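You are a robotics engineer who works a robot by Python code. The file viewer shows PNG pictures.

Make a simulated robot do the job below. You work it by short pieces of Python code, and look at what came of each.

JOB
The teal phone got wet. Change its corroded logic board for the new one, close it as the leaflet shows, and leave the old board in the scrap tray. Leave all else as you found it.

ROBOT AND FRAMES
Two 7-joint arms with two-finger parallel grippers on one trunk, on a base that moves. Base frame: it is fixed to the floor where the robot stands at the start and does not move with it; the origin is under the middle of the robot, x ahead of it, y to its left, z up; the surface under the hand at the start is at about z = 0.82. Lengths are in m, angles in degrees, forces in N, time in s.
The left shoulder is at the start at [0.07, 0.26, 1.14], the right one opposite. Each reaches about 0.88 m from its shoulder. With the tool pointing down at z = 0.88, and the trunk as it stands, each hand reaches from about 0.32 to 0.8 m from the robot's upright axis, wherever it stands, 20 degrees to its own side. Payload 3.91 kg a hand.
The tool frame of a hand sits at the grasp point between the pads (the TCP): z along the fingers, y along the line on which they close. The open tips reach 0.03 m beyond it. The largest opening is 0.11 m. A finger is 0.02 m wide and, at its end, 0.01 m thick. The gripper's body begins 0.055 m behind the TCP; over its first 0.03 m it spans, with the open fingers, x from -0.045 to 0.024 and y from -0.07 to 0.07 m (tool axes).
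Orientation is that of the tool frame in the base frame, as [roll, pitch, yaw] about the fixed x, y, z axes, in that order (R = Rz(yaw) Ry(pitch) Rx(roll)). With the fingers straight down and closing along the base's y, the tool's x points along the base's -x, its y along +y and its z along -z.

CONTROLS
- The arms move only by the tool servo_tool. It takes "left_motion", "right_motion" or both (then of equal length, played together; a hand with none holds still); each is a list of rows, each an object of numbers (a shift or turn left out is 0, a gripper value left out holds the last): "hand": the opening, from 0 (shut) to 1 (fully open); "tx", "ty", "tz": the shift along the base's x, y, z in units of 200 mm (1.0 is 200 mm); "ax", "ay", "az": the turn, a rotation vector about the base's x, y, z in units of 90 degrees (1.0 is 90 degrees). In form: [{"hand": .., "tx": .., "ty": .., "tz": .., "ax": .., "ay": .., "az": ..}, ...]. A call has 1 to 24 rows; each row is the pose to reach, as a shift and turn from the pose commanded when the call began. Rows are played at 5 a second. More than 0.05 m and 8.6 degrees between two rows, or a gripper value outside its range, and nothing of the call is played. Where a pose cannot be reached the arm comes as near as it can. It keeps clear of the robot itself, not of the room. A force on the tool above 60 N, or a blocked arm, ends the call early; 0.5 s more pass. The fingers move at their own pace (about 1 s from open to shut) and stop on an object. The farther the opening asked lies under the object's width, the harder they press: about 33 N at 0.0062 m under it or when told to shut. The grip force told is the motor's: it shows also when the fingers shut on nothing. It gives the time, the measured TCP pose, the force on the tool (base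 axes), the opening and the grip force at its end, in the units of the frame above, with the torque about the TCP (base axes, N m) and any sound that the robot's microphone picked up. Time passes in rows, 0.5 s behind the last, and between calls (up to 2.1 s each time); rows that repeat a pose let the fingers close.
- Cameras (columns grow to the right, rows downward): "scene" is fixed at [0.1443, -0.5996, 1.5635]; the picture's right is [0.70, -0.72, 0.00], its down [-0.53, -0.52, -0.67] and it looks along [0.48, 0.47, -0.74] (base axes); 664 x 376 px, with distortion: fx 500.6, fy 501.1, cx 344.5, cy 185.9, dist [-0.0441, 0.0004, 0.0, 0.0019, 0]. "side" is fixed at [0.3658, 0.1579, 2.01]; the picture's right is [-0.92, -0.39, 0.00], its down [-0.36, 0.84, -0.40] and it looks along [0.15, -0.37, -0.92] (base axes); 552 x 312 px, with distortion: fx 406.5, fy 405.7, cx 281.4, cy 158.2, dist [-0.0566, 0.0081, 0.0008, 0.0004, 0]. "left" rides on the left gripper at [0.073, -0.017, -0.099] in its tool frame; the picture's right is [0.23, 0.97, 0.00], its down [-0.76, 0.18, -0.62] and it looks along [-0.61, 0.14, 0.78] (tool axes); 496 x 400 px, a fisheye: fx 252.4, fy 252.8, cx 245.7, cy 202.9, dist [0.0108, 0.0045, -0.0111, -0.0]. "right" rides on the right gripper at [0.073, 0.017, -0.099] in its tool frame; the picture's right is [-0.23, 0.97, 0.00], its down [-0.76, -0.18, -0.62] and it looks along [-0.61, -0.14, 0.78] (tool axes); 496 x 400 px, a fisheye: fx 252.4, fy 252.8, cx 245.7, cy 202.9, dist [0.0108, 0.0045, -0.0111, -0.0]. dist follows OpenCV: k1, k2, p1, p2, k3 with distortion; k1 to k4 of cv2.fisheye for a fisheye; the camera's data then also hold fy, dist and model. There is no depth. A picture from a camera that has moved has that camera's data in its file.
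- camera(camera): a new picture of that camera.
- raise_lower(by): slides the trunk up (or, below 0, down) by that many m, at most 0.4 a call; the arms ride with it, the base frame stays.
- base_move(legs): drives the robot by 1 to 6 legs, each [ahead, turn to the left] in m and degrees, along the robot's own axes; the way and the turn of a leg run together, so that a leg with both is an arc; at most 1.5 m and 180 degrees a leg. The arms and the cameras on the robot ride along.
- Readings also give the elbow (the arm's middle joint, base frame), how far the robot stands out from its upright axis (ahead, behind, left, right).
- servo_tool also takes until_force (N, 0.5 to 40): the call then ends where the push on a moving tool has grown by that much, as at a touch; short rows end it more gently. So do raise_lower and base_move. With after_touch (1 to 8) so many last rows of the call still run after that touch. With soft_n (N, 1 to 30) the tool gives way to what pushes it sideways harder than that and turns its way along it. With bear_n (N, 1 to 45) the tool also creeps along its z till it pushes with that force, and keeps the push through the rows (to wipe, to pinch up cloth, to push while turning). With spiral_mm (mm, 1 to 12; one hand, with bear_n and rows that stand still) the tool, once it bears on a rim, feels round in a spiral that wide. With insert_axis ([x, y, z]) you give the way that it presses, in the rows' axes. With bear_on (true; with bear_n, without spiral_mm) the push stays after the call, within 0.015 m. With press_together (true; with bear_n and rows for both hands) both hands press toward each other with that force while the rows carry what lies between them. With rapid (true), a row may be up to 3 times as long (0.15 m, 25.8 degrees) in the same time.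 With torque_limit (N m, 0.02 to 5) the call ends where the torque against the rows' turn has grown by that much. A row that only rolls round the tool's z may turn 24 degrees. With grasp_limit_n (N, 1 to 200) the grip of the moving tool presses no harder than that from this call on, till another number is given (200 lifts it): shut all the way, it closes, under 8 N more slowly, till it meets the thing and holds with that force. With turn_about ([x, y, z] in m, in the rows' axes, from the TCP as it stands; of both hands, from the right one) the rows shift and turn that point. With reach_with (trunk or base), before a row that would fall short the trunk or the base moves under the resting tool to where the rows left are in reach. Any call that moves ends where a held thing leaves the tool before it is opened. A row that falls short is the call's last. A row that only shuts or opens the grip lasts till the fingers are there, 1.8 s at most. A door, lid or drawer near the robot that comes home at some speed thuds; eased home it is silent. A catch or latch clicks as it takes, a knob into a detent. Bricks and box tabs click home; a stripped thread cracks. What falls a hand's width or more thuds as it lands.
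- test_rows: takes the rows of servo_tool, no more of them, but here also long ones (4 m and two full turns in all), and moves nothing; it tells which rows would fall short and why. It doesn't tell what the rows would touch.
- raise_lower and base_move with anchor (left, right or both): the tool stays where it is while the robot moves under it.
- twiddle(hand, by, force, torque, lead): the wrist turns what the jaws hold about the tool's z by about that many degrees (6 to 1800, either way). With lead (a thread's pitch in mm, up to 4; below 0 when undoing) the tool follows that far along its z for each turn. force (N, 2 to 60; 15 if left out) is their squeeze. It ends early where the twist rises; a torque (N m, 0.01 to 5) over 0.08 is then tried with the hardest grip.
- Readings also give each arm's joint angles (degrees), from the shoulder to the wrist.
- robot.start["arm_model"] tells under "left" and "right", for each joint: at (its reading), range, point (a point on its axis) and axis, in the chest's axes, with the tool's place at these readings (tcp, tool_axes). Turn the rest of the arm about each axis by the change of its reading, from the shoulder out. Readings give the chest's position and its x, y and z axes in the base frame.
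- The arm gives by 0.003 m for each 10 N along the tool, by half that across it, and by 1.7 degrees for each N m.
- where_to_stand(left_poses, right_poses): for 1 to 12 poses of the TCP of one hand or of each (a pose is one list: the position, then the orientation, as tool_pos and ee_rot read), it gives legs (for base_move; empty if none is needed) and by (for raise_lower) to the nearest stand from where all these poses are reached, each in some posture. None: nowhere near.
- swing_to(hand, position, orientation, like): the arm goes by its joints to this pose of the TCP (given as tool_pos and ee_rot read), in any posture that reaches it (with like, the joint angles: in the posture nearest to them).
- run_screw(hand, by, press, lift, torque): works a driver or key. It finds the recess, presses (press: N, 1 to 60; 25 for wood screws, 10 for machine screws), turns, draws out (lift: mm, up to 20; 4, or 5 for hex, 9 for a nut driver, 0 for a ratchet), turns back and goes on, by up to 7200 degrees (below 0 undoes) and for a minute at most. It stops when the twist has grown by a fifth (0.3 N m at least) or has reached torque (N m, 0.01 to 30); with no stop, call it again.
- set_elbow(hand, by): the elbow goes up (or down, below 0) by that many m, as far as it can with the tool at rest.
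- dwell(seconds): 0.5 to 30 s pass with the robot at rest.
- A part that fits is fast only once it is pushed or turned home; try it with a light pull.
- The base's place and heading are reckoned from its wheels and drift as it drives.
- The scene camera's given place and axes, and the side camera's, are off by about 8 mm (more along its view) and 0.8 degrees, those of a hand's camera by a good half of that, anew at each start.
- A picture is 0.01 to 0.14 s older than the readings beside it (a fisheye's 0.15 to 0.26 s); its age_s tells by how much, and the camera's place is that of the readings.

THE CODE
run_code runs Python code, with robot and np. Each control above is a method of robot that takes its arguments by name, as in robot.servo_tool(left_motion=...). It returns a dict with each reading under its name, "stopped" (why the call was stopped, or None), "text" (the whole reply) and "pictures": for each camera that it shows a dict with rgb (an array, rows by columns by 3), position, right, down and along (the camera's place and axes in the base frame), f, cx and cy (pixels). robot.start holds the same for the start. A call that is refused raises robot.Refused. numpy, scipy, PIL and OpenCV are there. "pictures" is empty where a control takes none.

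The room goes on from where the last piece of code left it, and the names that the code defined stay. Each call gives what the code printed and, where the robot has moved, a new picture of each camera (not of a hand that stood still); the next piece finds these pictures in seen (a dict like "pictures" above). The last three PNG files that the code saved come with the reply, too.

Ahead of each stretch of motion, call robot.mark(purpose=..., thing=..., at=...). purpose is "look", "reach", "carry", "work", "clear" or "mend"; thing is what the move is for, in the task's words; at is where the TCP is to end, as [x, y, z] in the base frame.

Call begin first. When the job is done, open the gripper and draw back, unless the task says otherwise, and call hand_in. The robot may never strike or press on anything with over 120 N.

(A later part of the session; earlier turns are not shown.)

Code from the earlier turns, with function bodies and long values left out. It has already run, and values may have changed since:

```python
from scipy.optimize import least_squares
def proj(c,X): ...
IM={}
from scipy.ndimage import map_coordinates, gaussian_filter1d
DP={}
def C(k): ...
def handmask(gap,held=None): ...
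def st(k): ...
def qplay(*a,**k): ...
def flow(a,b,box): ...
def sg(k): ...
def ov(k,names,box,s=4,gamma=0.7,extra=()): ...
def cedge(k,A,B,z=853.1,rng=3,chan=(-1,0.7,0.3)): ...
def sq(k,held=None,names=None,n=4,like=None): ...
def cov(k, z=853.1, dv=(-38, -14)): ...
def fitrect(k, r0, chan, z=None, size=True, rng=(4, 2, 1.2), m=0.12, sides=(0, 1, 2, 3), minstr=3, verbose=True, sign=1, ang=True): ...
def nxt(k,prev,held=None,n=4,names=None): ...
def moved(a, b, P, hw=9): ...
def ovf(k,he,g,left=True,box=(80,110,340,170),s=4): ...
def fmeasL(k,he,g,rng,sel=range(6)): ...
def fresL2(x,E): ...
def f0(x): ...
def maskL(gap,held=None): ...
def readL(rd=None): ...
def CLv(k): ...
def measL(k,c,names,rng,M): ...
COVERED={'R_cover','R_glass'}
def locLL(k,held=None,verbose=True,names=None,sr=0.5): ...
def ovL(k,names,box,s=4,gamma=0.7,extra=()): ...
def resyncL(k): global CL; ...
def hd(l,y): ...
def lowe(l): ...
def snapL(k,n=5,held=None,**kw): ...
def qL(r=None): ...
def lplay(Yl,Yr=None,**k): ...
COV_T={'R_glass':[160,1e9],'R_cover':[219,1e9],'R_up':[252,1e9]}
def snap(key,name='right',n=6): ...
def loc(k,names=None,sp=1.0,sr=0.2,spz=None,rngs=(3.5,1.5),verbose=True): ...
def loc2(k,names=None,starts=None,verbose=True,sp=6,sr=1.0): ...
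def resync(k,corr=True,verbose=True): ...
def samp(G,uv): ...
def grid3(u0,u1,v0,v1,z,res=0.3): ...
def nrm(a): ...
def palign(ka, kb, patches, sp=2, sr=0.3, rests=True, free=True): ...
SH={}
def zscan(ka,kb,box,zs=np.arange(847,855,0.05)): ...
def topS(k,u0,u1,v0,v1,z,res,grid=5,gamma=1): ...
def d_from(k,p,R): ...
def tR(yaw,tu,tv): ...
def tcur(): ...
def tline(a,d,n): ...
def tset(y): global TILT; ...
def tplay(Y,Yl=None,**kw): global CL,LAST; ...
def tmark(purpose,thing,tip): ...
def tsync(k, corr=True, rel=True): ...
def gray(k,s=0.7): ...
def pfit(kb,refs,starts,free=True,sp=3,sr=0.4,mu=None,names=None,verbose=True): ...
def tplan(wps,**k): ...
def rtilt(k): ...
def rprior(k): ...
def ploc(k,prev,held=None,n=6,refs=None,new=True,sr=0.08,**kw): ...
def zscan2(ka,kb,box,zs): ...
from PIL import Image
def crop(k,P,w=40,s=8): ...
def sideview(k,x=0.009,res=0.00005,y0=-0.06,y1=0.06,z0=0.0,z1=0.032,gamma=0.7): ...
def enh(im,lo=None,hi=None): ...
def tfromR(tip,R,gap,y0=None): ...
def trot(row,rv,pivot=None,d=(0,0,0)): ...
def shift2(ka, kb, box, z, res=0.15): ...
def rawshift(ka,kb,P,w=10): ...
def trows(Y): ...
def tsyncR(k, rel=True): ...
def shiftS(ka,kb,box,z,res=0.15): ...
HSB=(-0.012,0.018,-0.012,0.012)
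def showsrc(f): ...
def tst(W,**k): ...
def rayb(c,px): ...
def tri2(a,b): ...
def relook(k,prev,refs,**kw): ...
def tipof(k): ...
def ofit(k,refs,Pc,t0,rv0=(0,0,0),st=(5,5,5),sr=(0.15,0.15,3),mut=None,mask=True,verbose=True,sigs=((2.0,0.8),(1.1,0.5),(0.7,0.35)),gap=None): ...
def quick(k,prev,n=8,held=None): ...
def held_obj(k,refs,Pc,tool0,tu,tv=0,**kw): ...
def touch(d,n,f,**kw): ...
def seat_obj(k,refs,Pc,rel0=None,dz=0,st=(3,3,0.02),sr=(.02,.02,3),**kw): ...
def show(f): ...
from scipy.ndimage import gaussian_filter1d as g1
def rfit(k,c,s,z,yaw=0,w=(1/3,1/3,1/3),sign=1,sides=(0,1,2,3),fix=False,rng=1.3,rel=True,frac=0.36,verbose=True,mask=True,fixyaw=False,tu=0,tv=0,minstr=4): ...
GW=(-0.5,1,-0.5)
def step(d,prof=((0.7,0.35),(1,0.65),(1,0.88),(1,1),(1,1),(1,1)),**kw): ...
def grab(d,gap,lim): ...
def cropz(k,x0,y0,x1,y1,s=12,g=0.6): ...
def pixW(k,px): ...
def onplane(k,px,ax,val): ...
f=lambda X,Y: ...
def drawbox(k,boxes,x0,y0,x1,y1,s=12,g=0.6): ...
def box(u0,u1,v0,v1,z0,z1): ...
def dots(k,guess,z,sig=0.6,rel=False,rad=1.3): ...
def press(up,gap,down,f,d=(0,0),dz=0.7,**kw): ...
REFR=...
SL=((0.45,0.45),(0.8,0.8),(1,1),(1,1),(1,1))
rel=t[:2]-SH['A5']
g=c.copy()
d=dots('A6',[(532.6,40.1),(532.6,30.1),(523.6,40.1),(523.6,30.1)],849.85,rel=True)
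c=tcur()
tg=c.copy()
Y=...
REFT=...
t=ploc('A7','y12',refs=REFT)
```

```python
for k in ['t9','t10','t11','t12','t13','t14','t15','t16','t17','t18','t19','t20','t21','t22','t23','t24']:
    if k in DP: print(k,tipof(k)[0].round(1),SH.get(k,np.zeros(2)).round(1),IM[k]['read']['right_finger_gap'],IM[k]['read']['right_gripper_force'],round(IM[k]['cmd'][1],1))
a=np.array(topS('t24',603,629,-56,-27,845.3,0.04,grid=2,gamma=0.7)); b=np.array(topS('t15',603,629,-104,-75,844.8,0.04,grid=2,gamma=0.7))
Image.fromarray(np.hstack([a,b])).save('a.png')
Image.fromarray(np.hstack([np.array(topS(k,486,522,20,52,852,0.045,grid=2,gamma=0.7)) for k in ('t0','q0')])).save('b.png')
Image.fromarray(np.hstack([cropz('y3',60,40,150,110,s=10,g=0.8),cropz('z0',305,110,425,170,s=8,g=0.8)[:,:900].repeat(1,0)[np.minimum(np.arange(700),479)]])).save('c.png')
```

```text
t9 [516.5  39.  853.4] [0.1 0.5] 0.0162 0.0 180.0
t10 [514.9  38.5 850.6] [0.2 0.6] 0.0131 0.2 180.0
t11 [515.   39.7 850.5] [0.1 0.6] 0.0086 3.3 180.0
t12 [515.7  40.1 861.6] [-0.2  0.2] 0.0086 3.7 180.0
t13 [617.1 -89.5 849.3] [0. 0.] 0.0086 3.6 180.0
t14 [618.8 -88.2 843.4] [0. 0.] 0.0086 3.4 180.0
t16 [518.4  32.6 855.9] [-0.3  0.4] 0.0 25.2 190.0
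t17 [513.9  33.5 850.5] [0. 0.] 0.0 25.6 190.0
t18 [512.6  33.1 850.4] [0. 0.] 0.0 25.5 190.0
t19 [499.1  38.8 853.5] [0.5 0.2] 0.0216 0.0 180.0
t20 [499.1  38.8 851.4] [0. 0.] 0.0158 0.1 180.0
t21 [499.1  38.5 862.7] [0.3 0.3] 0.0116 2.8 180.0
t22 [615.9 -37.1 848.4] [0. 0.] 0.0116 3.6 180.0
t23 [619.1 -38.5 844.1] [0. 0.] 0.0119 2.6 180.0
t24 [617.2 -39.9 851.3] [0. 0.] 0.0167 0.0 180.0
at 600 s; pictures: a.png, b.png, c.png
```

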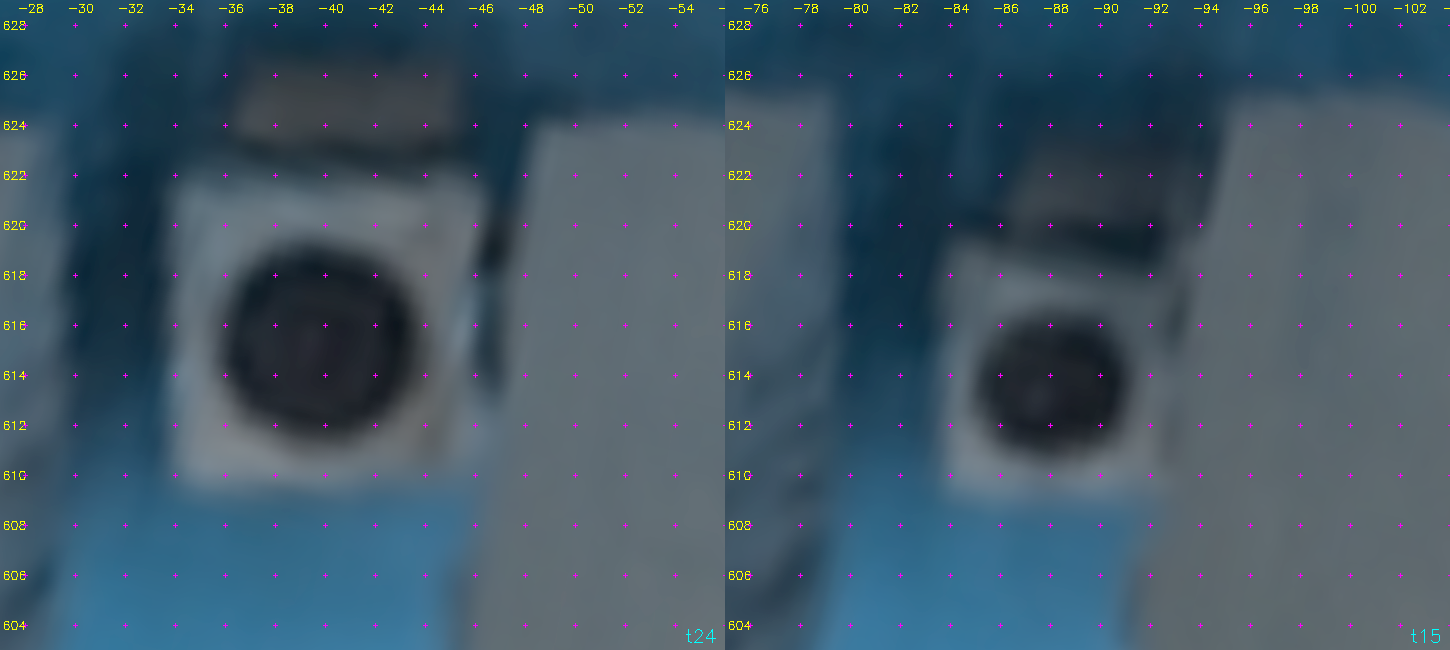

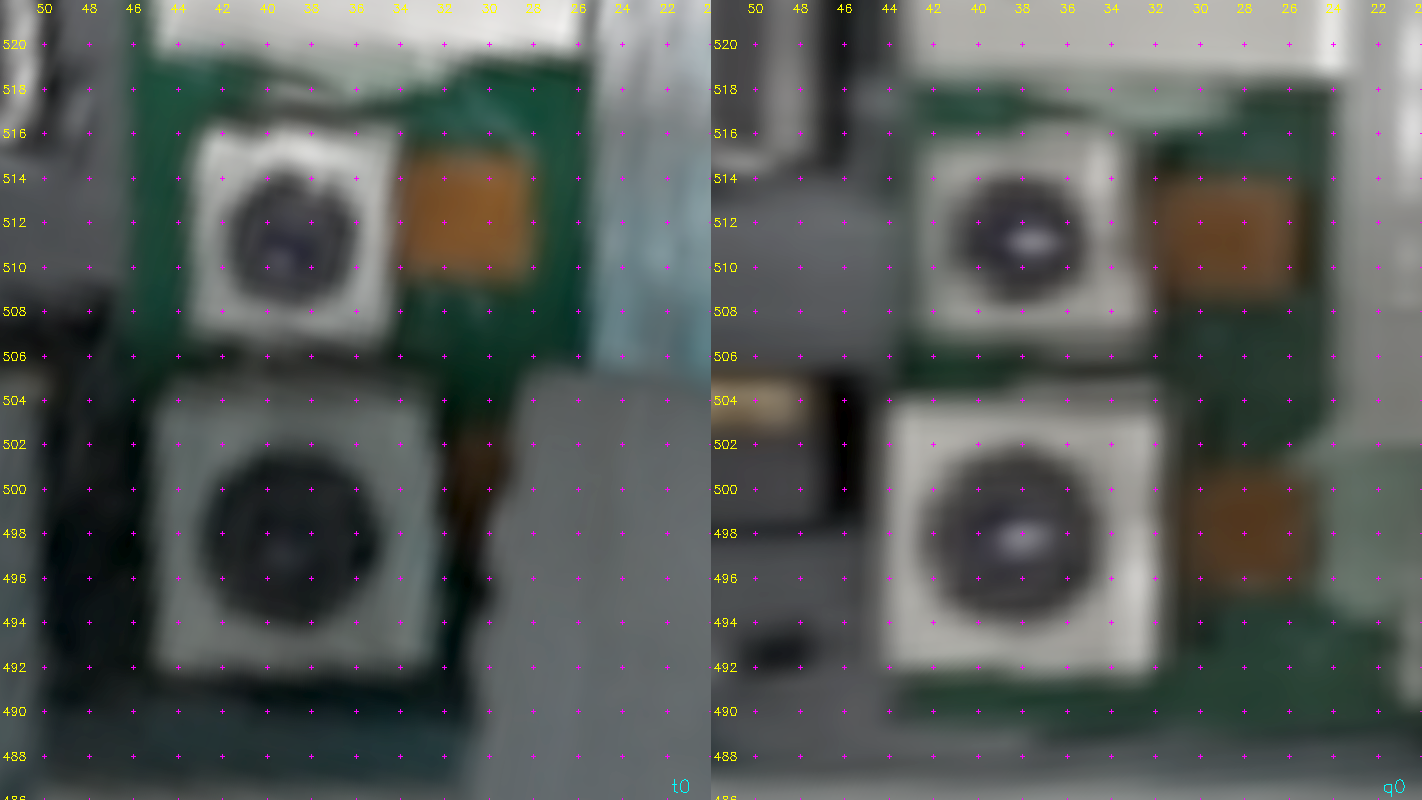

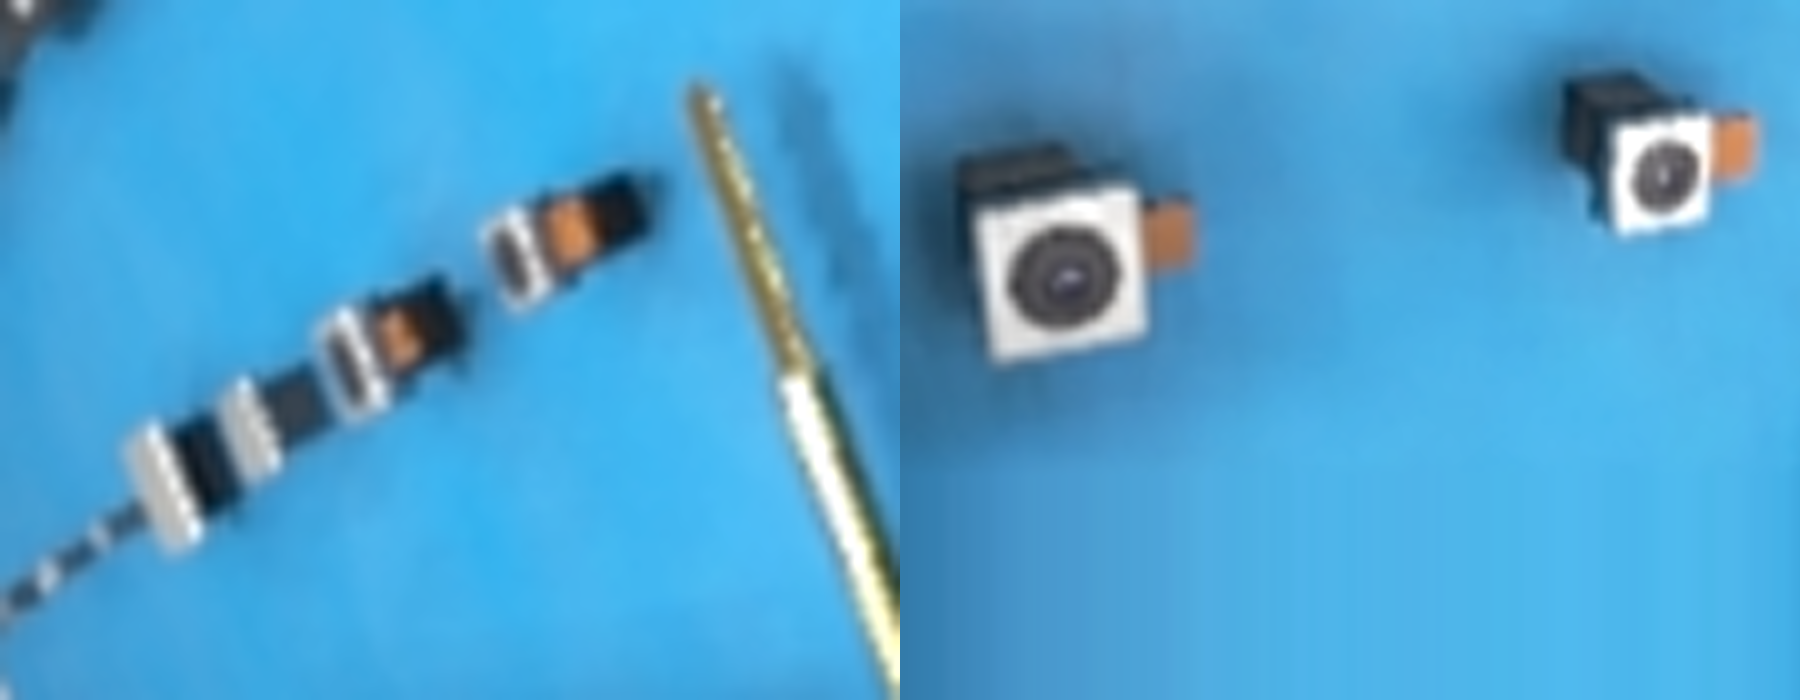

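```python
tmark('reach','the big camera',[616.4,-39.6,843.5])
W=[[528,34,859,180,4,0,0],[560,8,869,180,12,0,0],[605,-31,862,180,19,0,0],[613.5,-37.3,852.5,180,19,0,0],[615.3,-38.3,849,180,19,0,0]]
Y=tplan(W,vmax=22,hold=2); print(len(Y))
r=tplay(Y)
CREF=[('z0',(610,621,-94,-83,844.7),1),('z0',(608,623,-47,-31,845.2),1),('z0',(696,712,-33,-17,842.1),1),('z0',(690,715,20,52,842.1),1),('t24',(603,630,-228,-213,842.8),1),('t23',(722,732,18,36,842.1),1)]
t=ploc('B0_','t24',refs=CREF)
def circ(k,c,r,z,rel=False,verbose=True,rng=1.5):
    "dark disc of radius r at height z"
    cam=C(k); G=IM[k]['rgb'].astype(float).mean(2); M=handmask(IM[k]['read']['right_finger_gap'],None); sh=SH.get(k,np.zeros(2)) if rel else np.zeros(2); x=np.r_[c,r].astype(float)
    for rg in (rng,0.8):
        pts=[]
        for a in np.arange(0,2*np.pi,np.pi/18):
            n=np.array([np.cos(a),np.sin(a)]); d=np.arange(-rg-.5,rg+.5,.05); P=np.c_[x[:2]+sh+n*(x[2]+d)[:,None],np.full(len(d),z)]/1000; uv=proj(cam,P)
            g=g1(map_coordinates(G,[uv[:,1],uv[:,0]],order=3,prefilter=False),3,order=1)/.05; g[:10]=0; g[-10:]=0; i=g.argmax()
            if g[i]<3 or i<=10 or i>=len(g)-11: continue
            lo,hi=max(i-8,0),i+9; w=np.clip(g[lo:hi]-.6*g[i],0,None); pts.append(x[:2]+n*(x[2]+(d[lo:hi]*w).sum()/w.sum()))
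        pts=np.array(pts); s=least_squares(lambda y:(np.linalg.norm(pts-y[:2],axis=1)-y[2])/.1,x,loss='soft_l1'); x=s.x
    if verbose: print('  ',k,'lens',x.round(2),'n',len(pts),'mad %.2f'%(np.median(np.abs(s.fun))*.1))
    return x
xb=circ('B0_',(615.4,-39.6),3.9,845.3); xs=circ('B0_',(615.6,-88.3),2.9,844.8)
x=rfit('B0_',xb[:2],(12,12),845.3,rel=False)
Image.fromarray(np.array(topS('B0_',598,632,-57,-22,845.3,0.045,grid=2,gamma=0.7))).save('a.png')
```

```text
10
t602.4 cmd [615.3 -38.3 849.  180.   19.    0.    0. ] read [614.9 -37.2 848.5] F [ 0.   0.2 -0. ] T [-0.04  0.01 -0.01] gap 19.0 G 0.0 
   B0_ tip [615.11 -38.01 848.65] rel [615.11 -38.01] tilt [ 0.12 -0.66  0.06] rms 0.46 (12069) edges 57/65
   B0_ lens [615.32 -39.59   4.11] n 36 mad 0.05
   B0_ lens [615.61 -88.41   3.  ] n 36 mad 0.04
   B0_ c [615.59 -39.77] yaw 2.72 size [12.07 11.98] edges u 609.56..621.63 v -45.76..-33.78 n [14, 14, 10, 0] mad 0.05
at 602 s; pictures: scene, right, side, a.png
```

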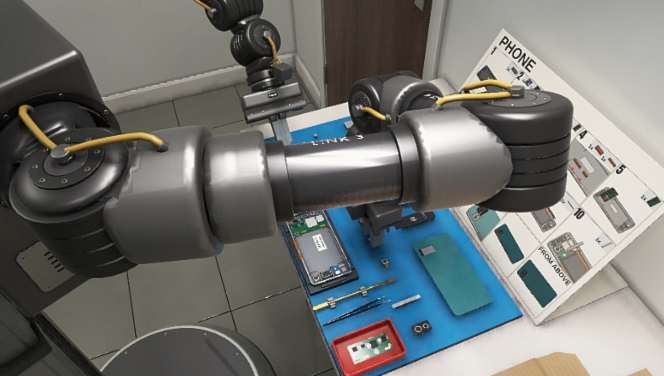

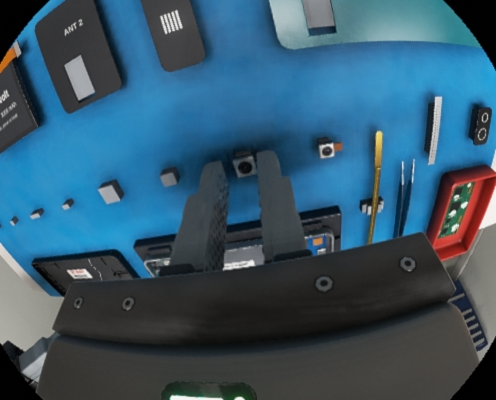

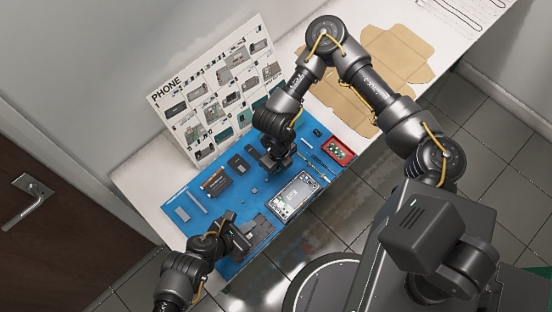

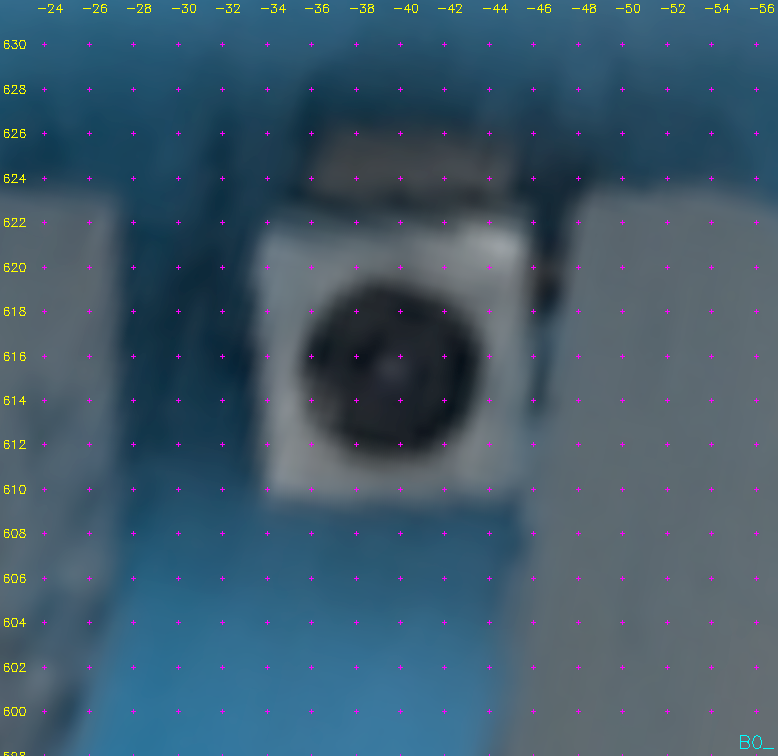

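```python
r=step([1.3,-1.6,-5.1],prof=SL)
DREF=[('B0_',(610,621,-94,-83,844.7),1),('B0_',(610,622,4,17,841),1),('B0_',(607,625,51,69,841),1),('B0_',(696,712,-33,-17,842.1),1),('B0_',(690,715,20,52,842.1),1),('B0_',(603,630,-228,-213,842.8),1),('B0_',(722,732,18,36,842.1),1)]
t=ploc('B1_','B0_',refs=DREF)
if 843.0<t[2]<843.8 and -40.6<t[1]<-38.6:
    g=tcur(); g[4]=10.8
    r=tplay(np.array([g]),grasp_limit_n=4)
    t=ploc('B2_','B1_',refs=DREF)
    xb=circ('B2_',(615.4,-39.6),4.1,845.3); print(xb[:2]-t[:2],845.3-t[2])
    Image.fromarray(np.array(topS('B2_',598,632,-57,-22,845.3,0.045,grid=2,gamma=0.7))).save('a.png')
```

```text
t603.5 cmd [616.6 -39.9 843.9 180.   19.    0.    0. ] read [617.8 -40.  844.5] F [ 0.1  0.1 -0.5] T [-0.01  0.01  0.  ] gap 19.0 G 0.0 
   B1_ tip [616.34 -39.43 843.45] rel [616.34 -39.43] tilt [ 0.17 -0.63  0.05] rms 0.14 (13353) edges 58/66
t604.4 cmd [616.6 -39.9 843.9 180.   10.8   0.    0. ] read [618.3 -39.9 844. ] F [-0.1  0.  -0. ] T [-0.    0.03  0.  ] gap 11.9 G 2.8 
   B2_ tip [616.84 -39.38 842.9 ] rel [616.84 -39.38] tilt [ 0.2  -0.67  0.06] rms 0.17 (13267) edges 61/66
   B2_ lens [615.36 -39.68   4.11] n 36 mad 0.04
[-1.47836076 -0.29567951] 2.4049993830653875
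at 604 s; pictures: scene, right, side, a.png
```

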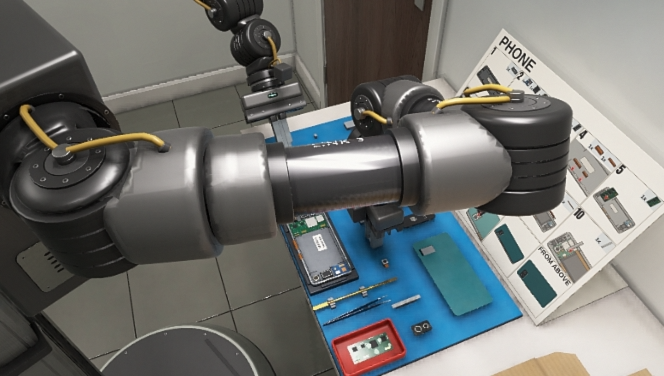

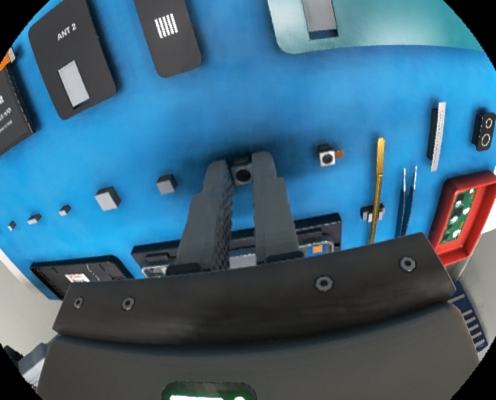

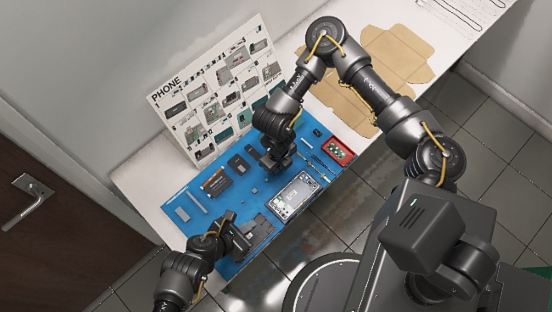

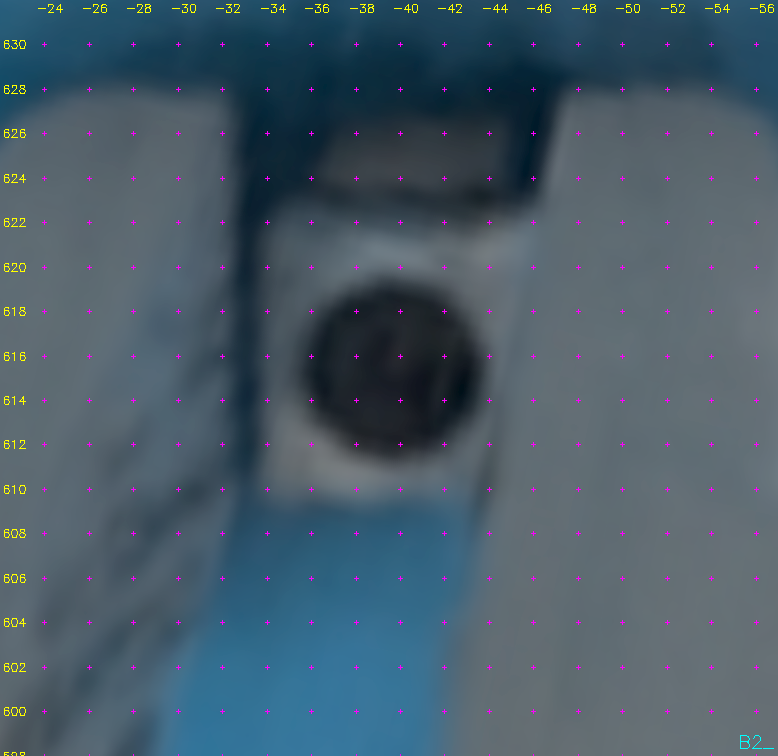

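```python
COV_T['s2'][1]=604.8; COVERED.discard('s2')
tmark('carry','the big camera to its seat on the new board',[499.5,38.45,851.4])
c=tcur()
Y0=np.array([c+[0,0,dz,0,0,0,0] for dz in (2,7)])
W=[[610,-36,860,180,10.8,0,0],[565,-2,870,180,10.8,0,0],[513,29,866,180,10.8,0,0],[502.7,36.3,857.5,180,10.8,0,0]]
Y=np.vstack([Y0,tplan(W,vmax=22,hold=2,start=Y0[-1])]); print(len(Y))
r=tplay(Y)
REFU=[('y11',(522,536,-28,0,846.4)),('y11',(529,553,-84,-66,848.2)),('y11',(507,523,-82,-69,850.1)),('y11',(491,501,-82,-71,850.3)),('y11',(532,542,50,58,849.9)),('y11',(540,552,17,27,848.3)),('y11',(546,555,49,58,850.5)),('x3',(515,535,160,200,836),1)]
HCAM=(-0.012,0.010,-0.014,0.010)
t=ploc('B3_','A7',held=HCAM,refs=REFU); rel=t[:2]-SH['B3_']
xb=circ('B3_',rel+[-1.48,-0.3],4.1,t[2]+2.4,rel=True); print(xb[:2]-rel)
x=rfit('B3_',(545.1,21.1),(9.7,3.6),848.3,w=(1,0,-1),mask=False,fixyaw=True,minstr=2)
x=rfit('B3_',(511.6,38.0),(5,5),848.3,w=GW,sign=-1,minstr=2,fixyaw=True)
Image.fromarray(np.array(topS('B3_',484,556,12,60,848.3,0.07,grid=2,gamma=0.7))).save('a.png')
```

```text
12
t607.0 cmd [502.7  36.3 857.5 180.   10.8   0.    0. ] read [501.3  35.6 857.3] F [-0.1  0.2  0.2] T [-0.03 -0.01 -0.02] gap 11.9 G 3.3 
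   B3_ tip [502.06  36.34 857.14] rel [501.93  34.75] tilt [-0.35 -0.15  0.12] rms 0.23 (13949) edges 11/14
   B3_ lens [500.11  34.69   4.1 ] n 36 mad 0.09
[-1.82133632 -0.06593483]
   B3_ c [544.68  21.03] yaw -0.00 size [9.09 3.32] edges u 540.13..549.22 v 19.37..22.69 n [5, 10, 5, 10] mad 0.01
   B3_ c [511.54  37.92] yaw -0.00 size [5.01 5.25] edges u 509.04..514.05 v 35.29..40.54 n [6, 4, 5, 6] mad 0.04
at 607 s; pictures: scene, right, side, a.png
```

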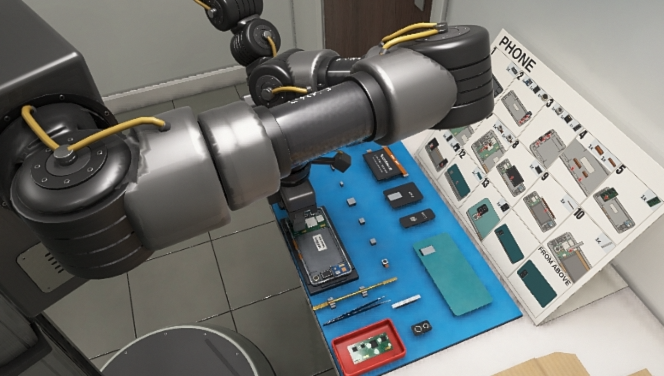

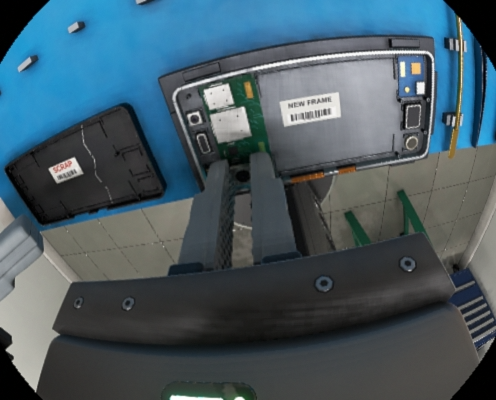

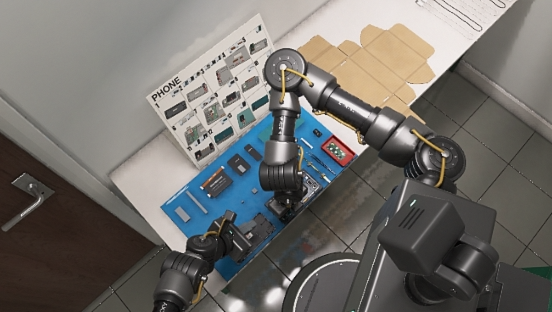

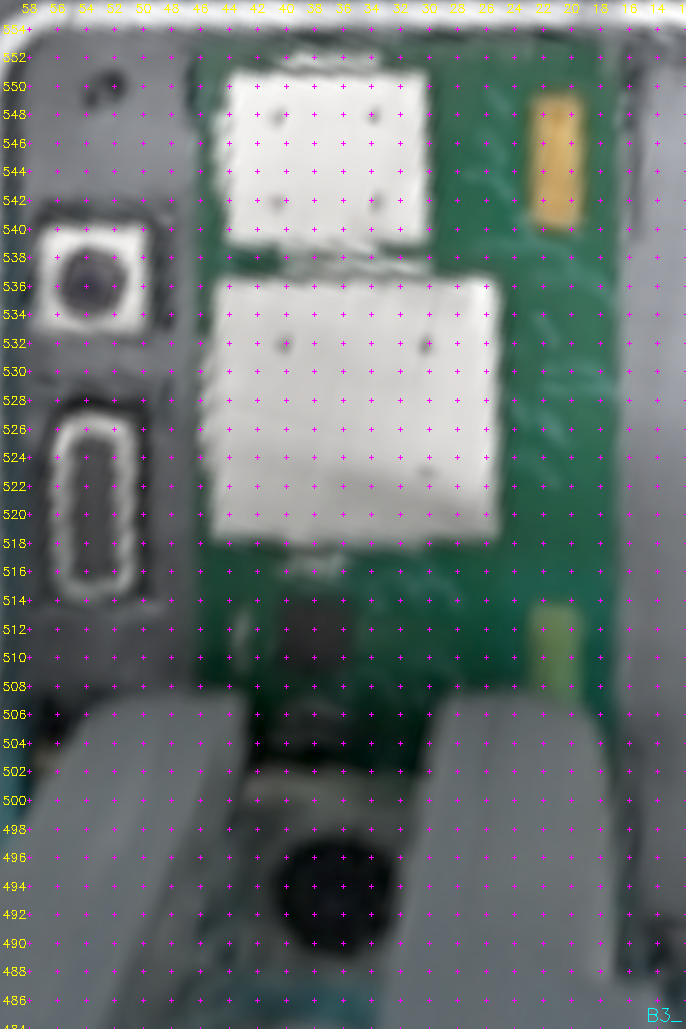

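```python
r=step([-1.25,2.2,-3.8],prof=SL)
t=ploc('B4_','B3_',held=HCAM,refs=REFU); rel=t[:2]-SH['B4_']
xb=circ('B4_',rel+[-1.6,-0.2],4.1,t[2]+2.4,rel=True); print(xb[:2]-rel)
x=rfit('B4_',(511.6,38.0),(5,5),848.3,w=GW,sign=-1,minstr=2,fixyaw=True)
```

```text
t608.1 cmd [501.4  38.5 853.7 180.   10.8   0.    0. ] read [500.9  38.2 853.5] F [ 0.2 -0.3 -0.5] T [-0.01  0.02  0.02] gap 11.9 G 3.4 
   B4_ tip [501.43  38.62 853.19] rel [501.32  37.23] tilt [-0.25 -0.24  0.14] rms 0.23 (13949) edges 8/9
   B4_ lens [499.51  37.17   4.08] n 36 mad 0.06
[-1.80686903 -0.05598093]
   B4_ c [511.58  37.98] yaw 0.00 size [5.   5.22] edges u 509.08..514.08 v 35.37..40.58 n [6, 6, 6, 6] mad 0.05
at 608 s; pictures: scene, right, side
```

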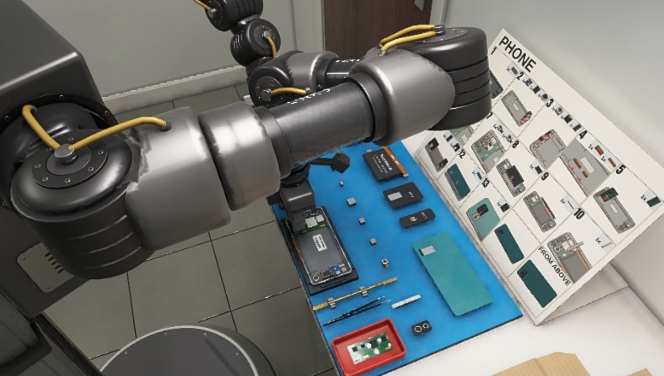

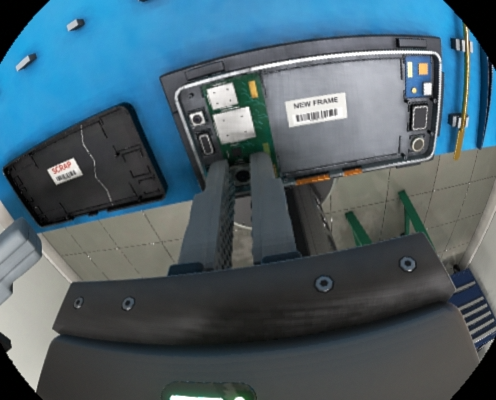

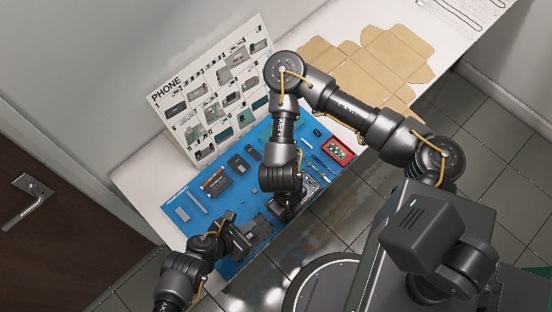

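```python
r=step([-1.55,0.85,-1.55],prof=((0.6,0.4),(1,0.75),(1,1),(1,1),(1,1)))
t=ploc('B5_','B4_',held=HCAM,refs=REFU); rel=t[:2]-SH['B5_']
xb=circ('B5_',rel+[-1.8,-0.1],4.1,t[2]+2.4,rel=True); print(xb[:2]-rel)
x=rfit('B5_',(511.6,38.0),(5,5),848.3,w=GW,sign=-1,minstr=2,fixyaw=True)
```

```text
t609.2 cmd [499.9  39.4 852.2 180.   10.8   0.    0. ] read [499.3  39.  852.8] F [-0.1  0.3 -0.1] T [-0.04  0.   -0.02] gap 11.9 G 2.8 
   B5_ tip [500.57  39.52 851.81] rel [500.44  37.5 ] tilt [-0.34 -0.28  0.17] rms 0.23 (13949) edges 2/6
   B5_ lens [498.66  37.44   4.11] n 36 mad 0.05
[-1.78595786 -0.05642445]
   B5_ c [511.56  37.99] yaw -0.00 size [4.97 5.36] edges u 509.08..514.04 v 35.32..40.67 n [6, 5, 6, 5] mad 0.06
at 609 s; pictures: scene, side
```

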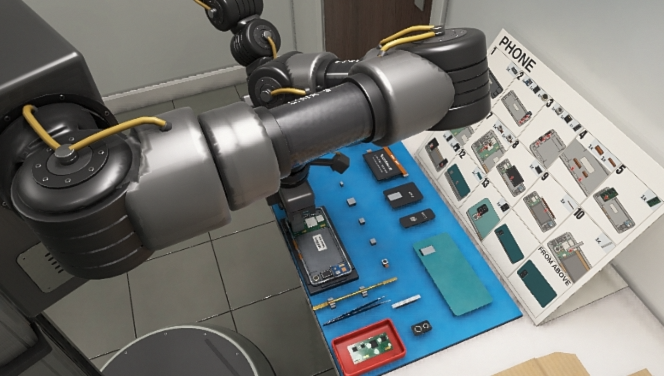

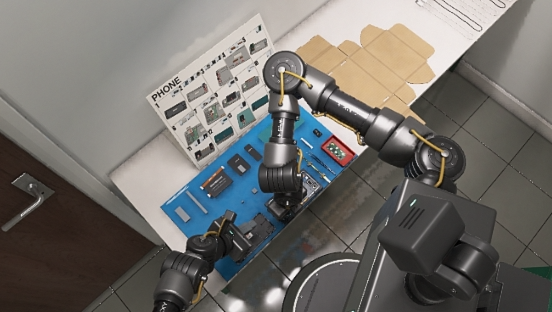

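```python
r=step([-0.7,0.6,-0.3],prof=((1,1),(1,1),(1,1)))
t=ploc('B6_','B5_',held=HCAM,refs=REFU); rel=t[:2]-SH['B6_']
xb=circ('B6_',rel+[-1.8,-0.1],4.1,t[2]+2.4,rel=True); print(xb[:2]-rel)
x=rfit('B6_',(511.6,38.0),(5,5),848.3,w=GW,sign=-1,minstr=2,fixyaw=True)
```

```text
t609.9 cmd [499.2  40.  851.9 180.   10.8   0.    0. ] read [499.7  39.9 851.4] F [ 0.3 -0.3  0. ] T [-0.   -0.02  0.01] gap 11.9 G 3.1 
   B6_ tip [500.12  40.93 851.71] rel [499.99  38.88] tilt [-0.38 -0.23  0.18] rms 0.24 (13949) edges 2/8
   B6_ lens [498.21  38.84   4.11] n 36 mad 0.06
[-1.78179433 -0.04797394]
   B6_ c [511.56  37.93] yaw 0.00 size [5.06 5.25] edges u 509.02..514.09 v 35.31..40.56 n [6, 6, 6, 6] mad 0.03
at 610 s; pictures: scene, side
```

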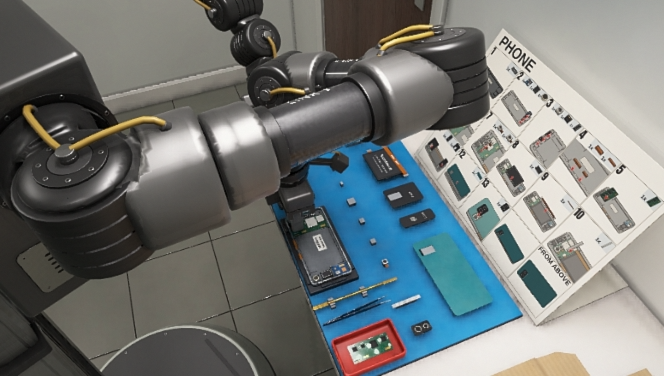

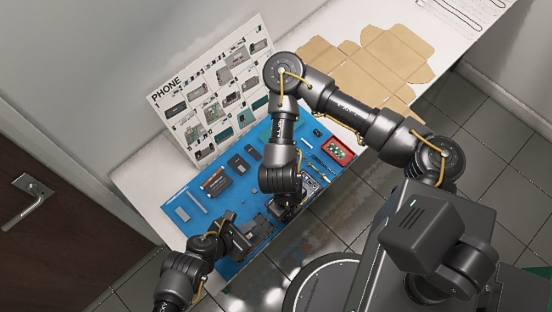

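```python
r=step([-0.25,-0.55,-0.2],prof=((1,1),(1,1),(1,1)))
t=ploc('B7_','B6_',held=HCAM,refs=REFU); rel=t[:2]-SH['B7_']
xb=circ('B7_',rel+[-1.8,-0.1],4.1,t[2]+2.4,rel=True); print(xb[:2]-rel)
```

```text
t610.6 cmd [499.   39.4 851.6 180.   10.8   0.    0. ] read [499.6  41.2 852.8] F [0.3 0.4 0.2] T [-0.01 -0.02 -0.02] gap 11.9 G 3.2 
   B7_ tip [499.99  39.58 851.69] rel [499.8   37.98] tilt [-0.27 -0.2   0.16] rms 0.24 (13949) edges 4/5
   B7_ lens [498.    37.91   4.1 ] n 36 mad 0.05
[-1.80465491 -0.07378578]
at 611 s; pictures: scene, side
```

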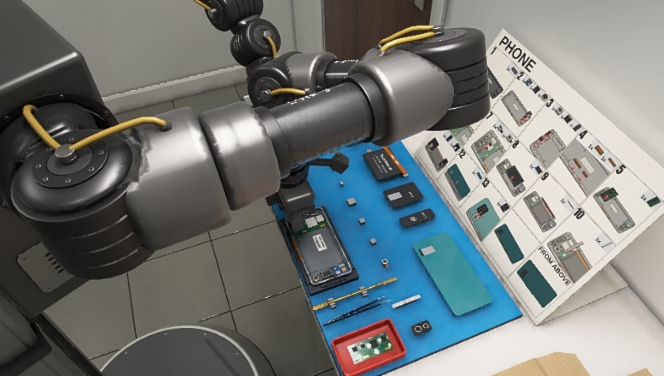

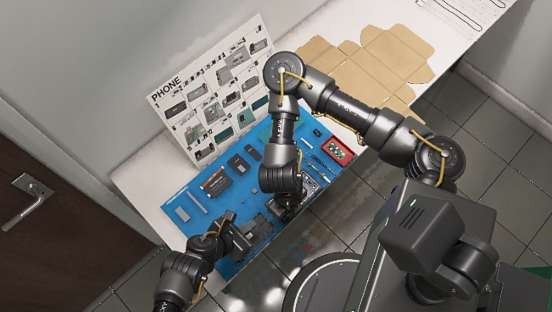

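```python
c=tcur(); g=c.copy(); g[4]=16
r=tplay(np.array([g,g,g+[0,0,1.2,0,0,0,0],g+[0,0,2.8,0,0,0,0],g+[0,0,2.8,0,0,0,0],g+[0,0,2.8,0,0,0,0]]),grasp_limit_n=200)
t=ploc('B8_','B7_',refs=REFU,n=10)
xb=circ('B8_',(498,38),4.1,852.6,rel=True)
x=rfit('B8_',(498.2,38.1),(12,12),852.6,sides=(0,1,2),mask=False)
x=rfit('B8_',(511.6,38.0),(5,5),848.3,w=GW,sign=-1,minstr=2,fixyaw=True)
xb=circ('t0',(498,38.7),4.1,852.6,rel=True); xb=circ('t19',(498,38.7),4.1,852.6,rel=True)
Image.fromarray(np.hstack([np.array(topS(k,484,522,20,54,852.6,0.045,grid=2,gamma=0.7)) for k in ('B8_','t19')])).save('a.png')
```

```text
t612.2 cmd [499.   39.4 854.4 180.   16.    0.    0. ] read [499.9  38.5 853.4] F [-0.3 -0.3  0.3] T [ 0.04  0.03 -0.02] gap 15.9 G 0.1 
   B8_ tip [500.35  39.44 853.74] rel [500.07  37.98] tilt [-0.28 -0.16  0.17] rms 0.23 (13949) edges 7/8
   B8_ lens [498.26  37.8    4.12] n 36 mad 0.06
   B8_ c [498.84  37.93] yaw 0.07 size [12.82 11.99] edges u 492.43..505.25 v 31.94..43.92 n [13, 15, 14, 0] mad 0.08
   B8_ c [511.45  37.97] yaw -0.00 size [4.95 5.36] edges u 508.98..513.93 v 35.30..40.65 n [6, 5, 6, 5] mad 0.04
   t0 lens [498.12  38.86   4.1 ] n 36 mad 0.04
   t19 lens [497.56  38.48   4.11] n 36 mad 0.05
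at 612 s; pictures: scene, right, side, a.png
```

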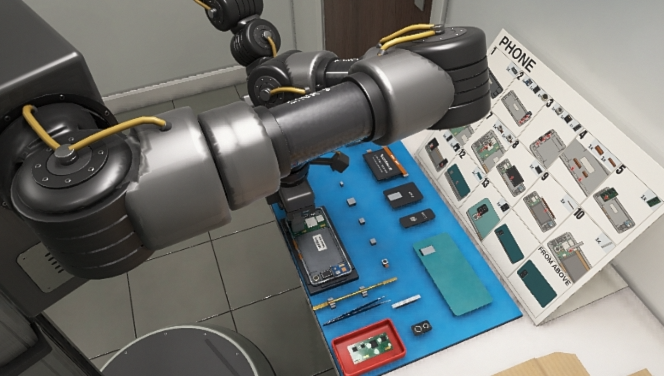

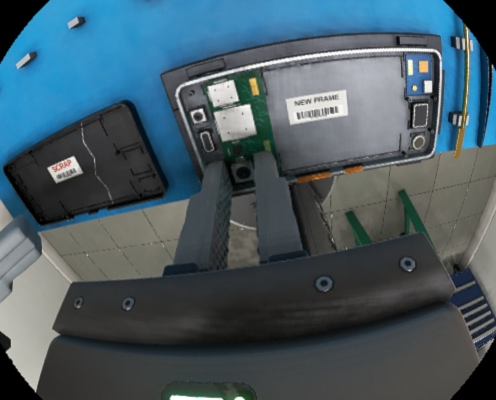

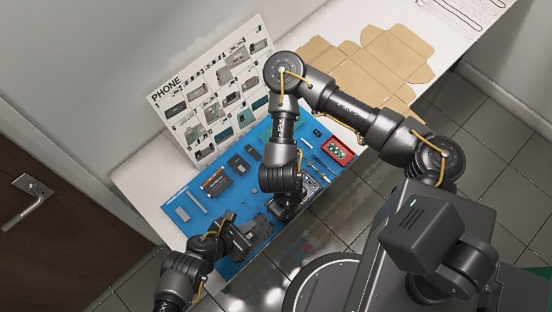

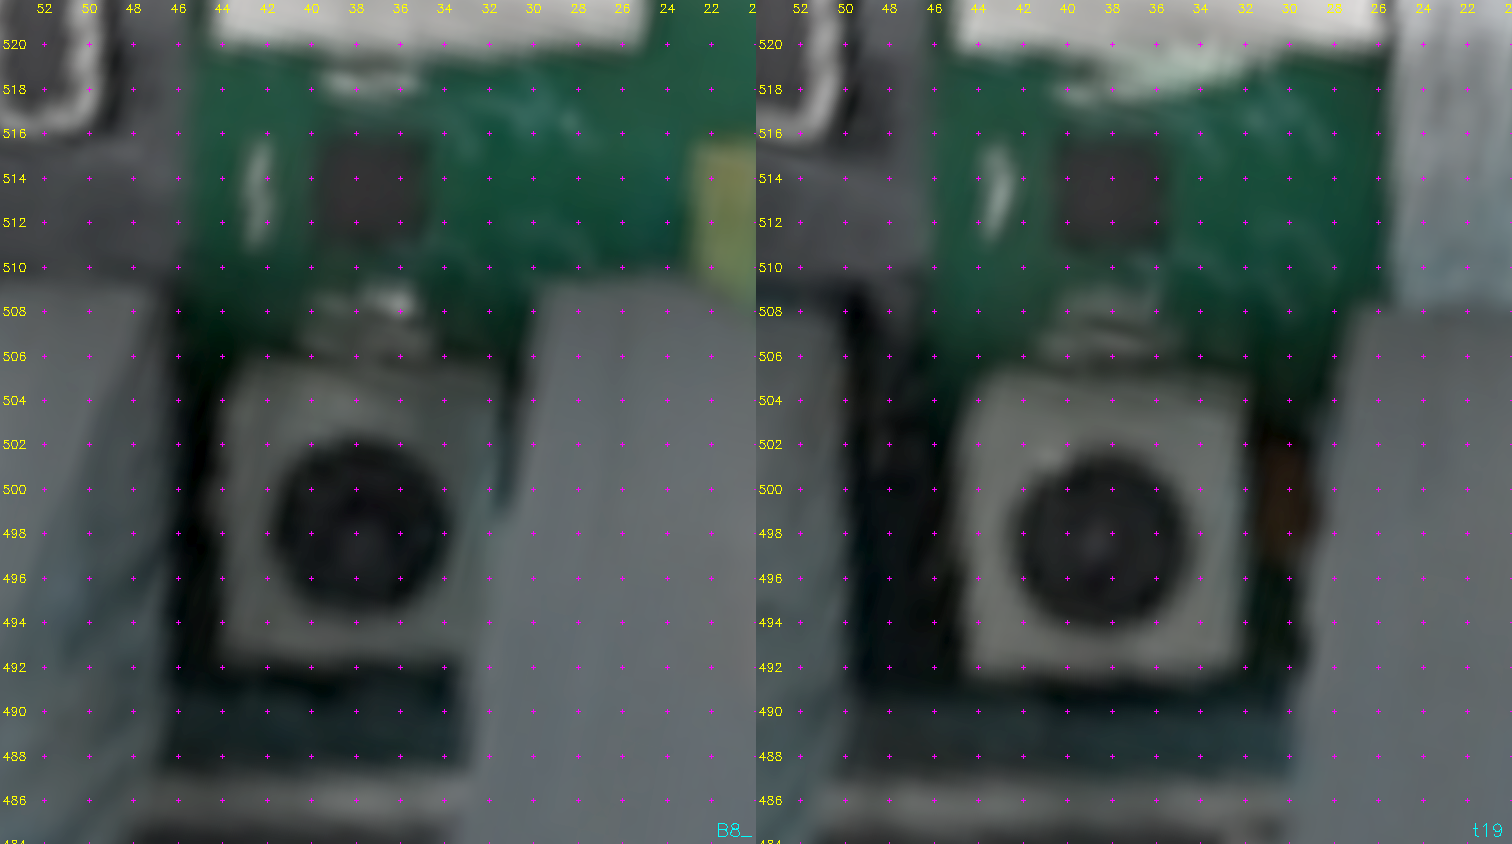

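```python
tmark('work','press the big camera home',[499,38,852.6])
c=tcur(); a=c+[0,0,0.7,0,0,0,0]; b=a+[-0.8,0,0,0,0,0,0]; b[4]=0
r=tplay(np.array([a,b,b])); r=touch([0,0,-0.7],8,5)
t=ploc('B9_','B8_',refs=REFU); tsync('B9_',corr=False,rel=False)
```

```text
t613.3 cmd [498.2  39.4 855.2 180.    0.    0.    0. ] read [500.1  39.8 855.1] F [-0.2 -0.1  0.3] T [-0.02  0.    0.03] gap 0.0 G 25.6 
t615.3 cmd [498.2  39.4 849.6 180.    0.    0.    0. ] read [498.4  39.9 853.1] F [0.5 0.1 0.8] T [-0.03 -0.   -0.02] gap 0.0 G 25.7 HEARD snap
   > stopped in row 7 (right hand): the force on the tool changed by as much as was asked; the commanded pose now lies on the row's line, as far along as the tool got
STOPPED
   cmd now [498.15  39.4  850.74 180.     0.     0.     0.  ]
   B9_ tip [499.45  40.65 852.77] rel [499.37  38.2 ] tilt [-0.46 -0.14  0.19] rms 0.24 (13949) edges 0/6
   sync [1.3  1.25 2.03] corr [0. 0.]
at 615 s; pictures: scene, right, side
```

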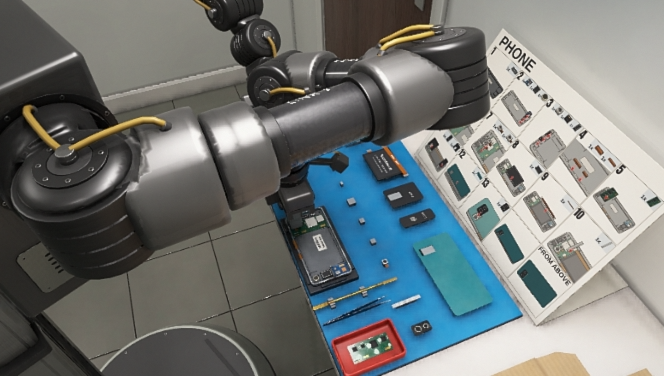

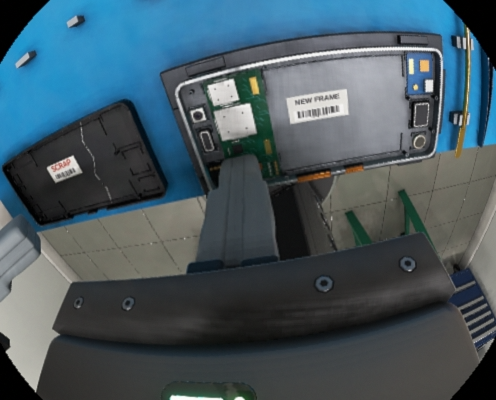

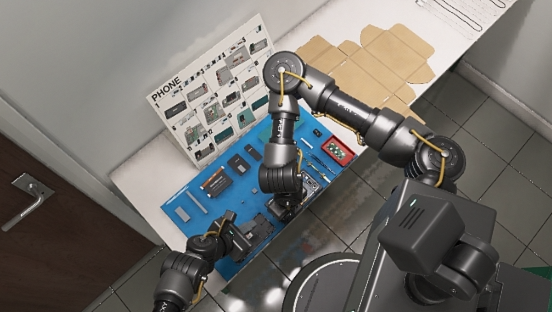

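```python
c=tcur(); c[1]-=1.0; c[0]-=0.5; tset(c)
tmark('reach','the small camera',[619.2,-88.4,843.1])
W=[[500,38,861,180,3,0,0],[545,-10,871,180,10,0,0],[605,-76,863,180,16,0,0],[615.8,-85.5,852.5,180,16,0,0],[617.8,-87,848.5,180,16,0,0]]
Y=tplan(W,vmax=25,hold=2); print(len(Y))
r=tplay(Y)
EREF=[('B0_',(610,621,-94,-83,844.7),1),('B0_',(610,622,4,17,841),1),('B0_',(696,712,-33,-17,842.1),1),('B0_',(603,630,-228,-213,842.8),1),('t14',(603,630,-228,-213,842.8),1),('B0_',(720,731,-34,-15,842.1),1)]
t=ploc('C0','t13',refs=EREF)
xs=circ('C0',(615.6,-88.3),3.0,844.8)
x=rfit('C0',xs[:2],(9,9),844.8,rel=False)
Image.fromarray(np.array(topS('C0',600,632,-104,-73,844.8,0.045,grid=2,gamma=0.7))).save('a.png')
```

```text
12
t617.7 cmd [617.8 -87.  848.5 180.   16.    0.    0. ] read [618.1 -86.7 848.7] F [-0.2 -0.  -0.5] T [-0.05 -0.02  0.01] gap 16.0 G 0.2 
   C0 tip [618.04 -86.14 848.22] rel [618.04 -86.14] tilt [-0.15 -0.26  0.01] rms 0.62 (9556) edges 67/75
   C0 lens [615.55 -88.32   3.  ] n 36 mad 0.05
   C0 c [615.75 -88.39] yaw 0.98 size [9.2  8.99] edges u 611.15..620.36 v -92.89..-83.90 n [8, 11, 5, 0] mad 0.10
at 618 s; pictures: scene, right, side, a.png
```

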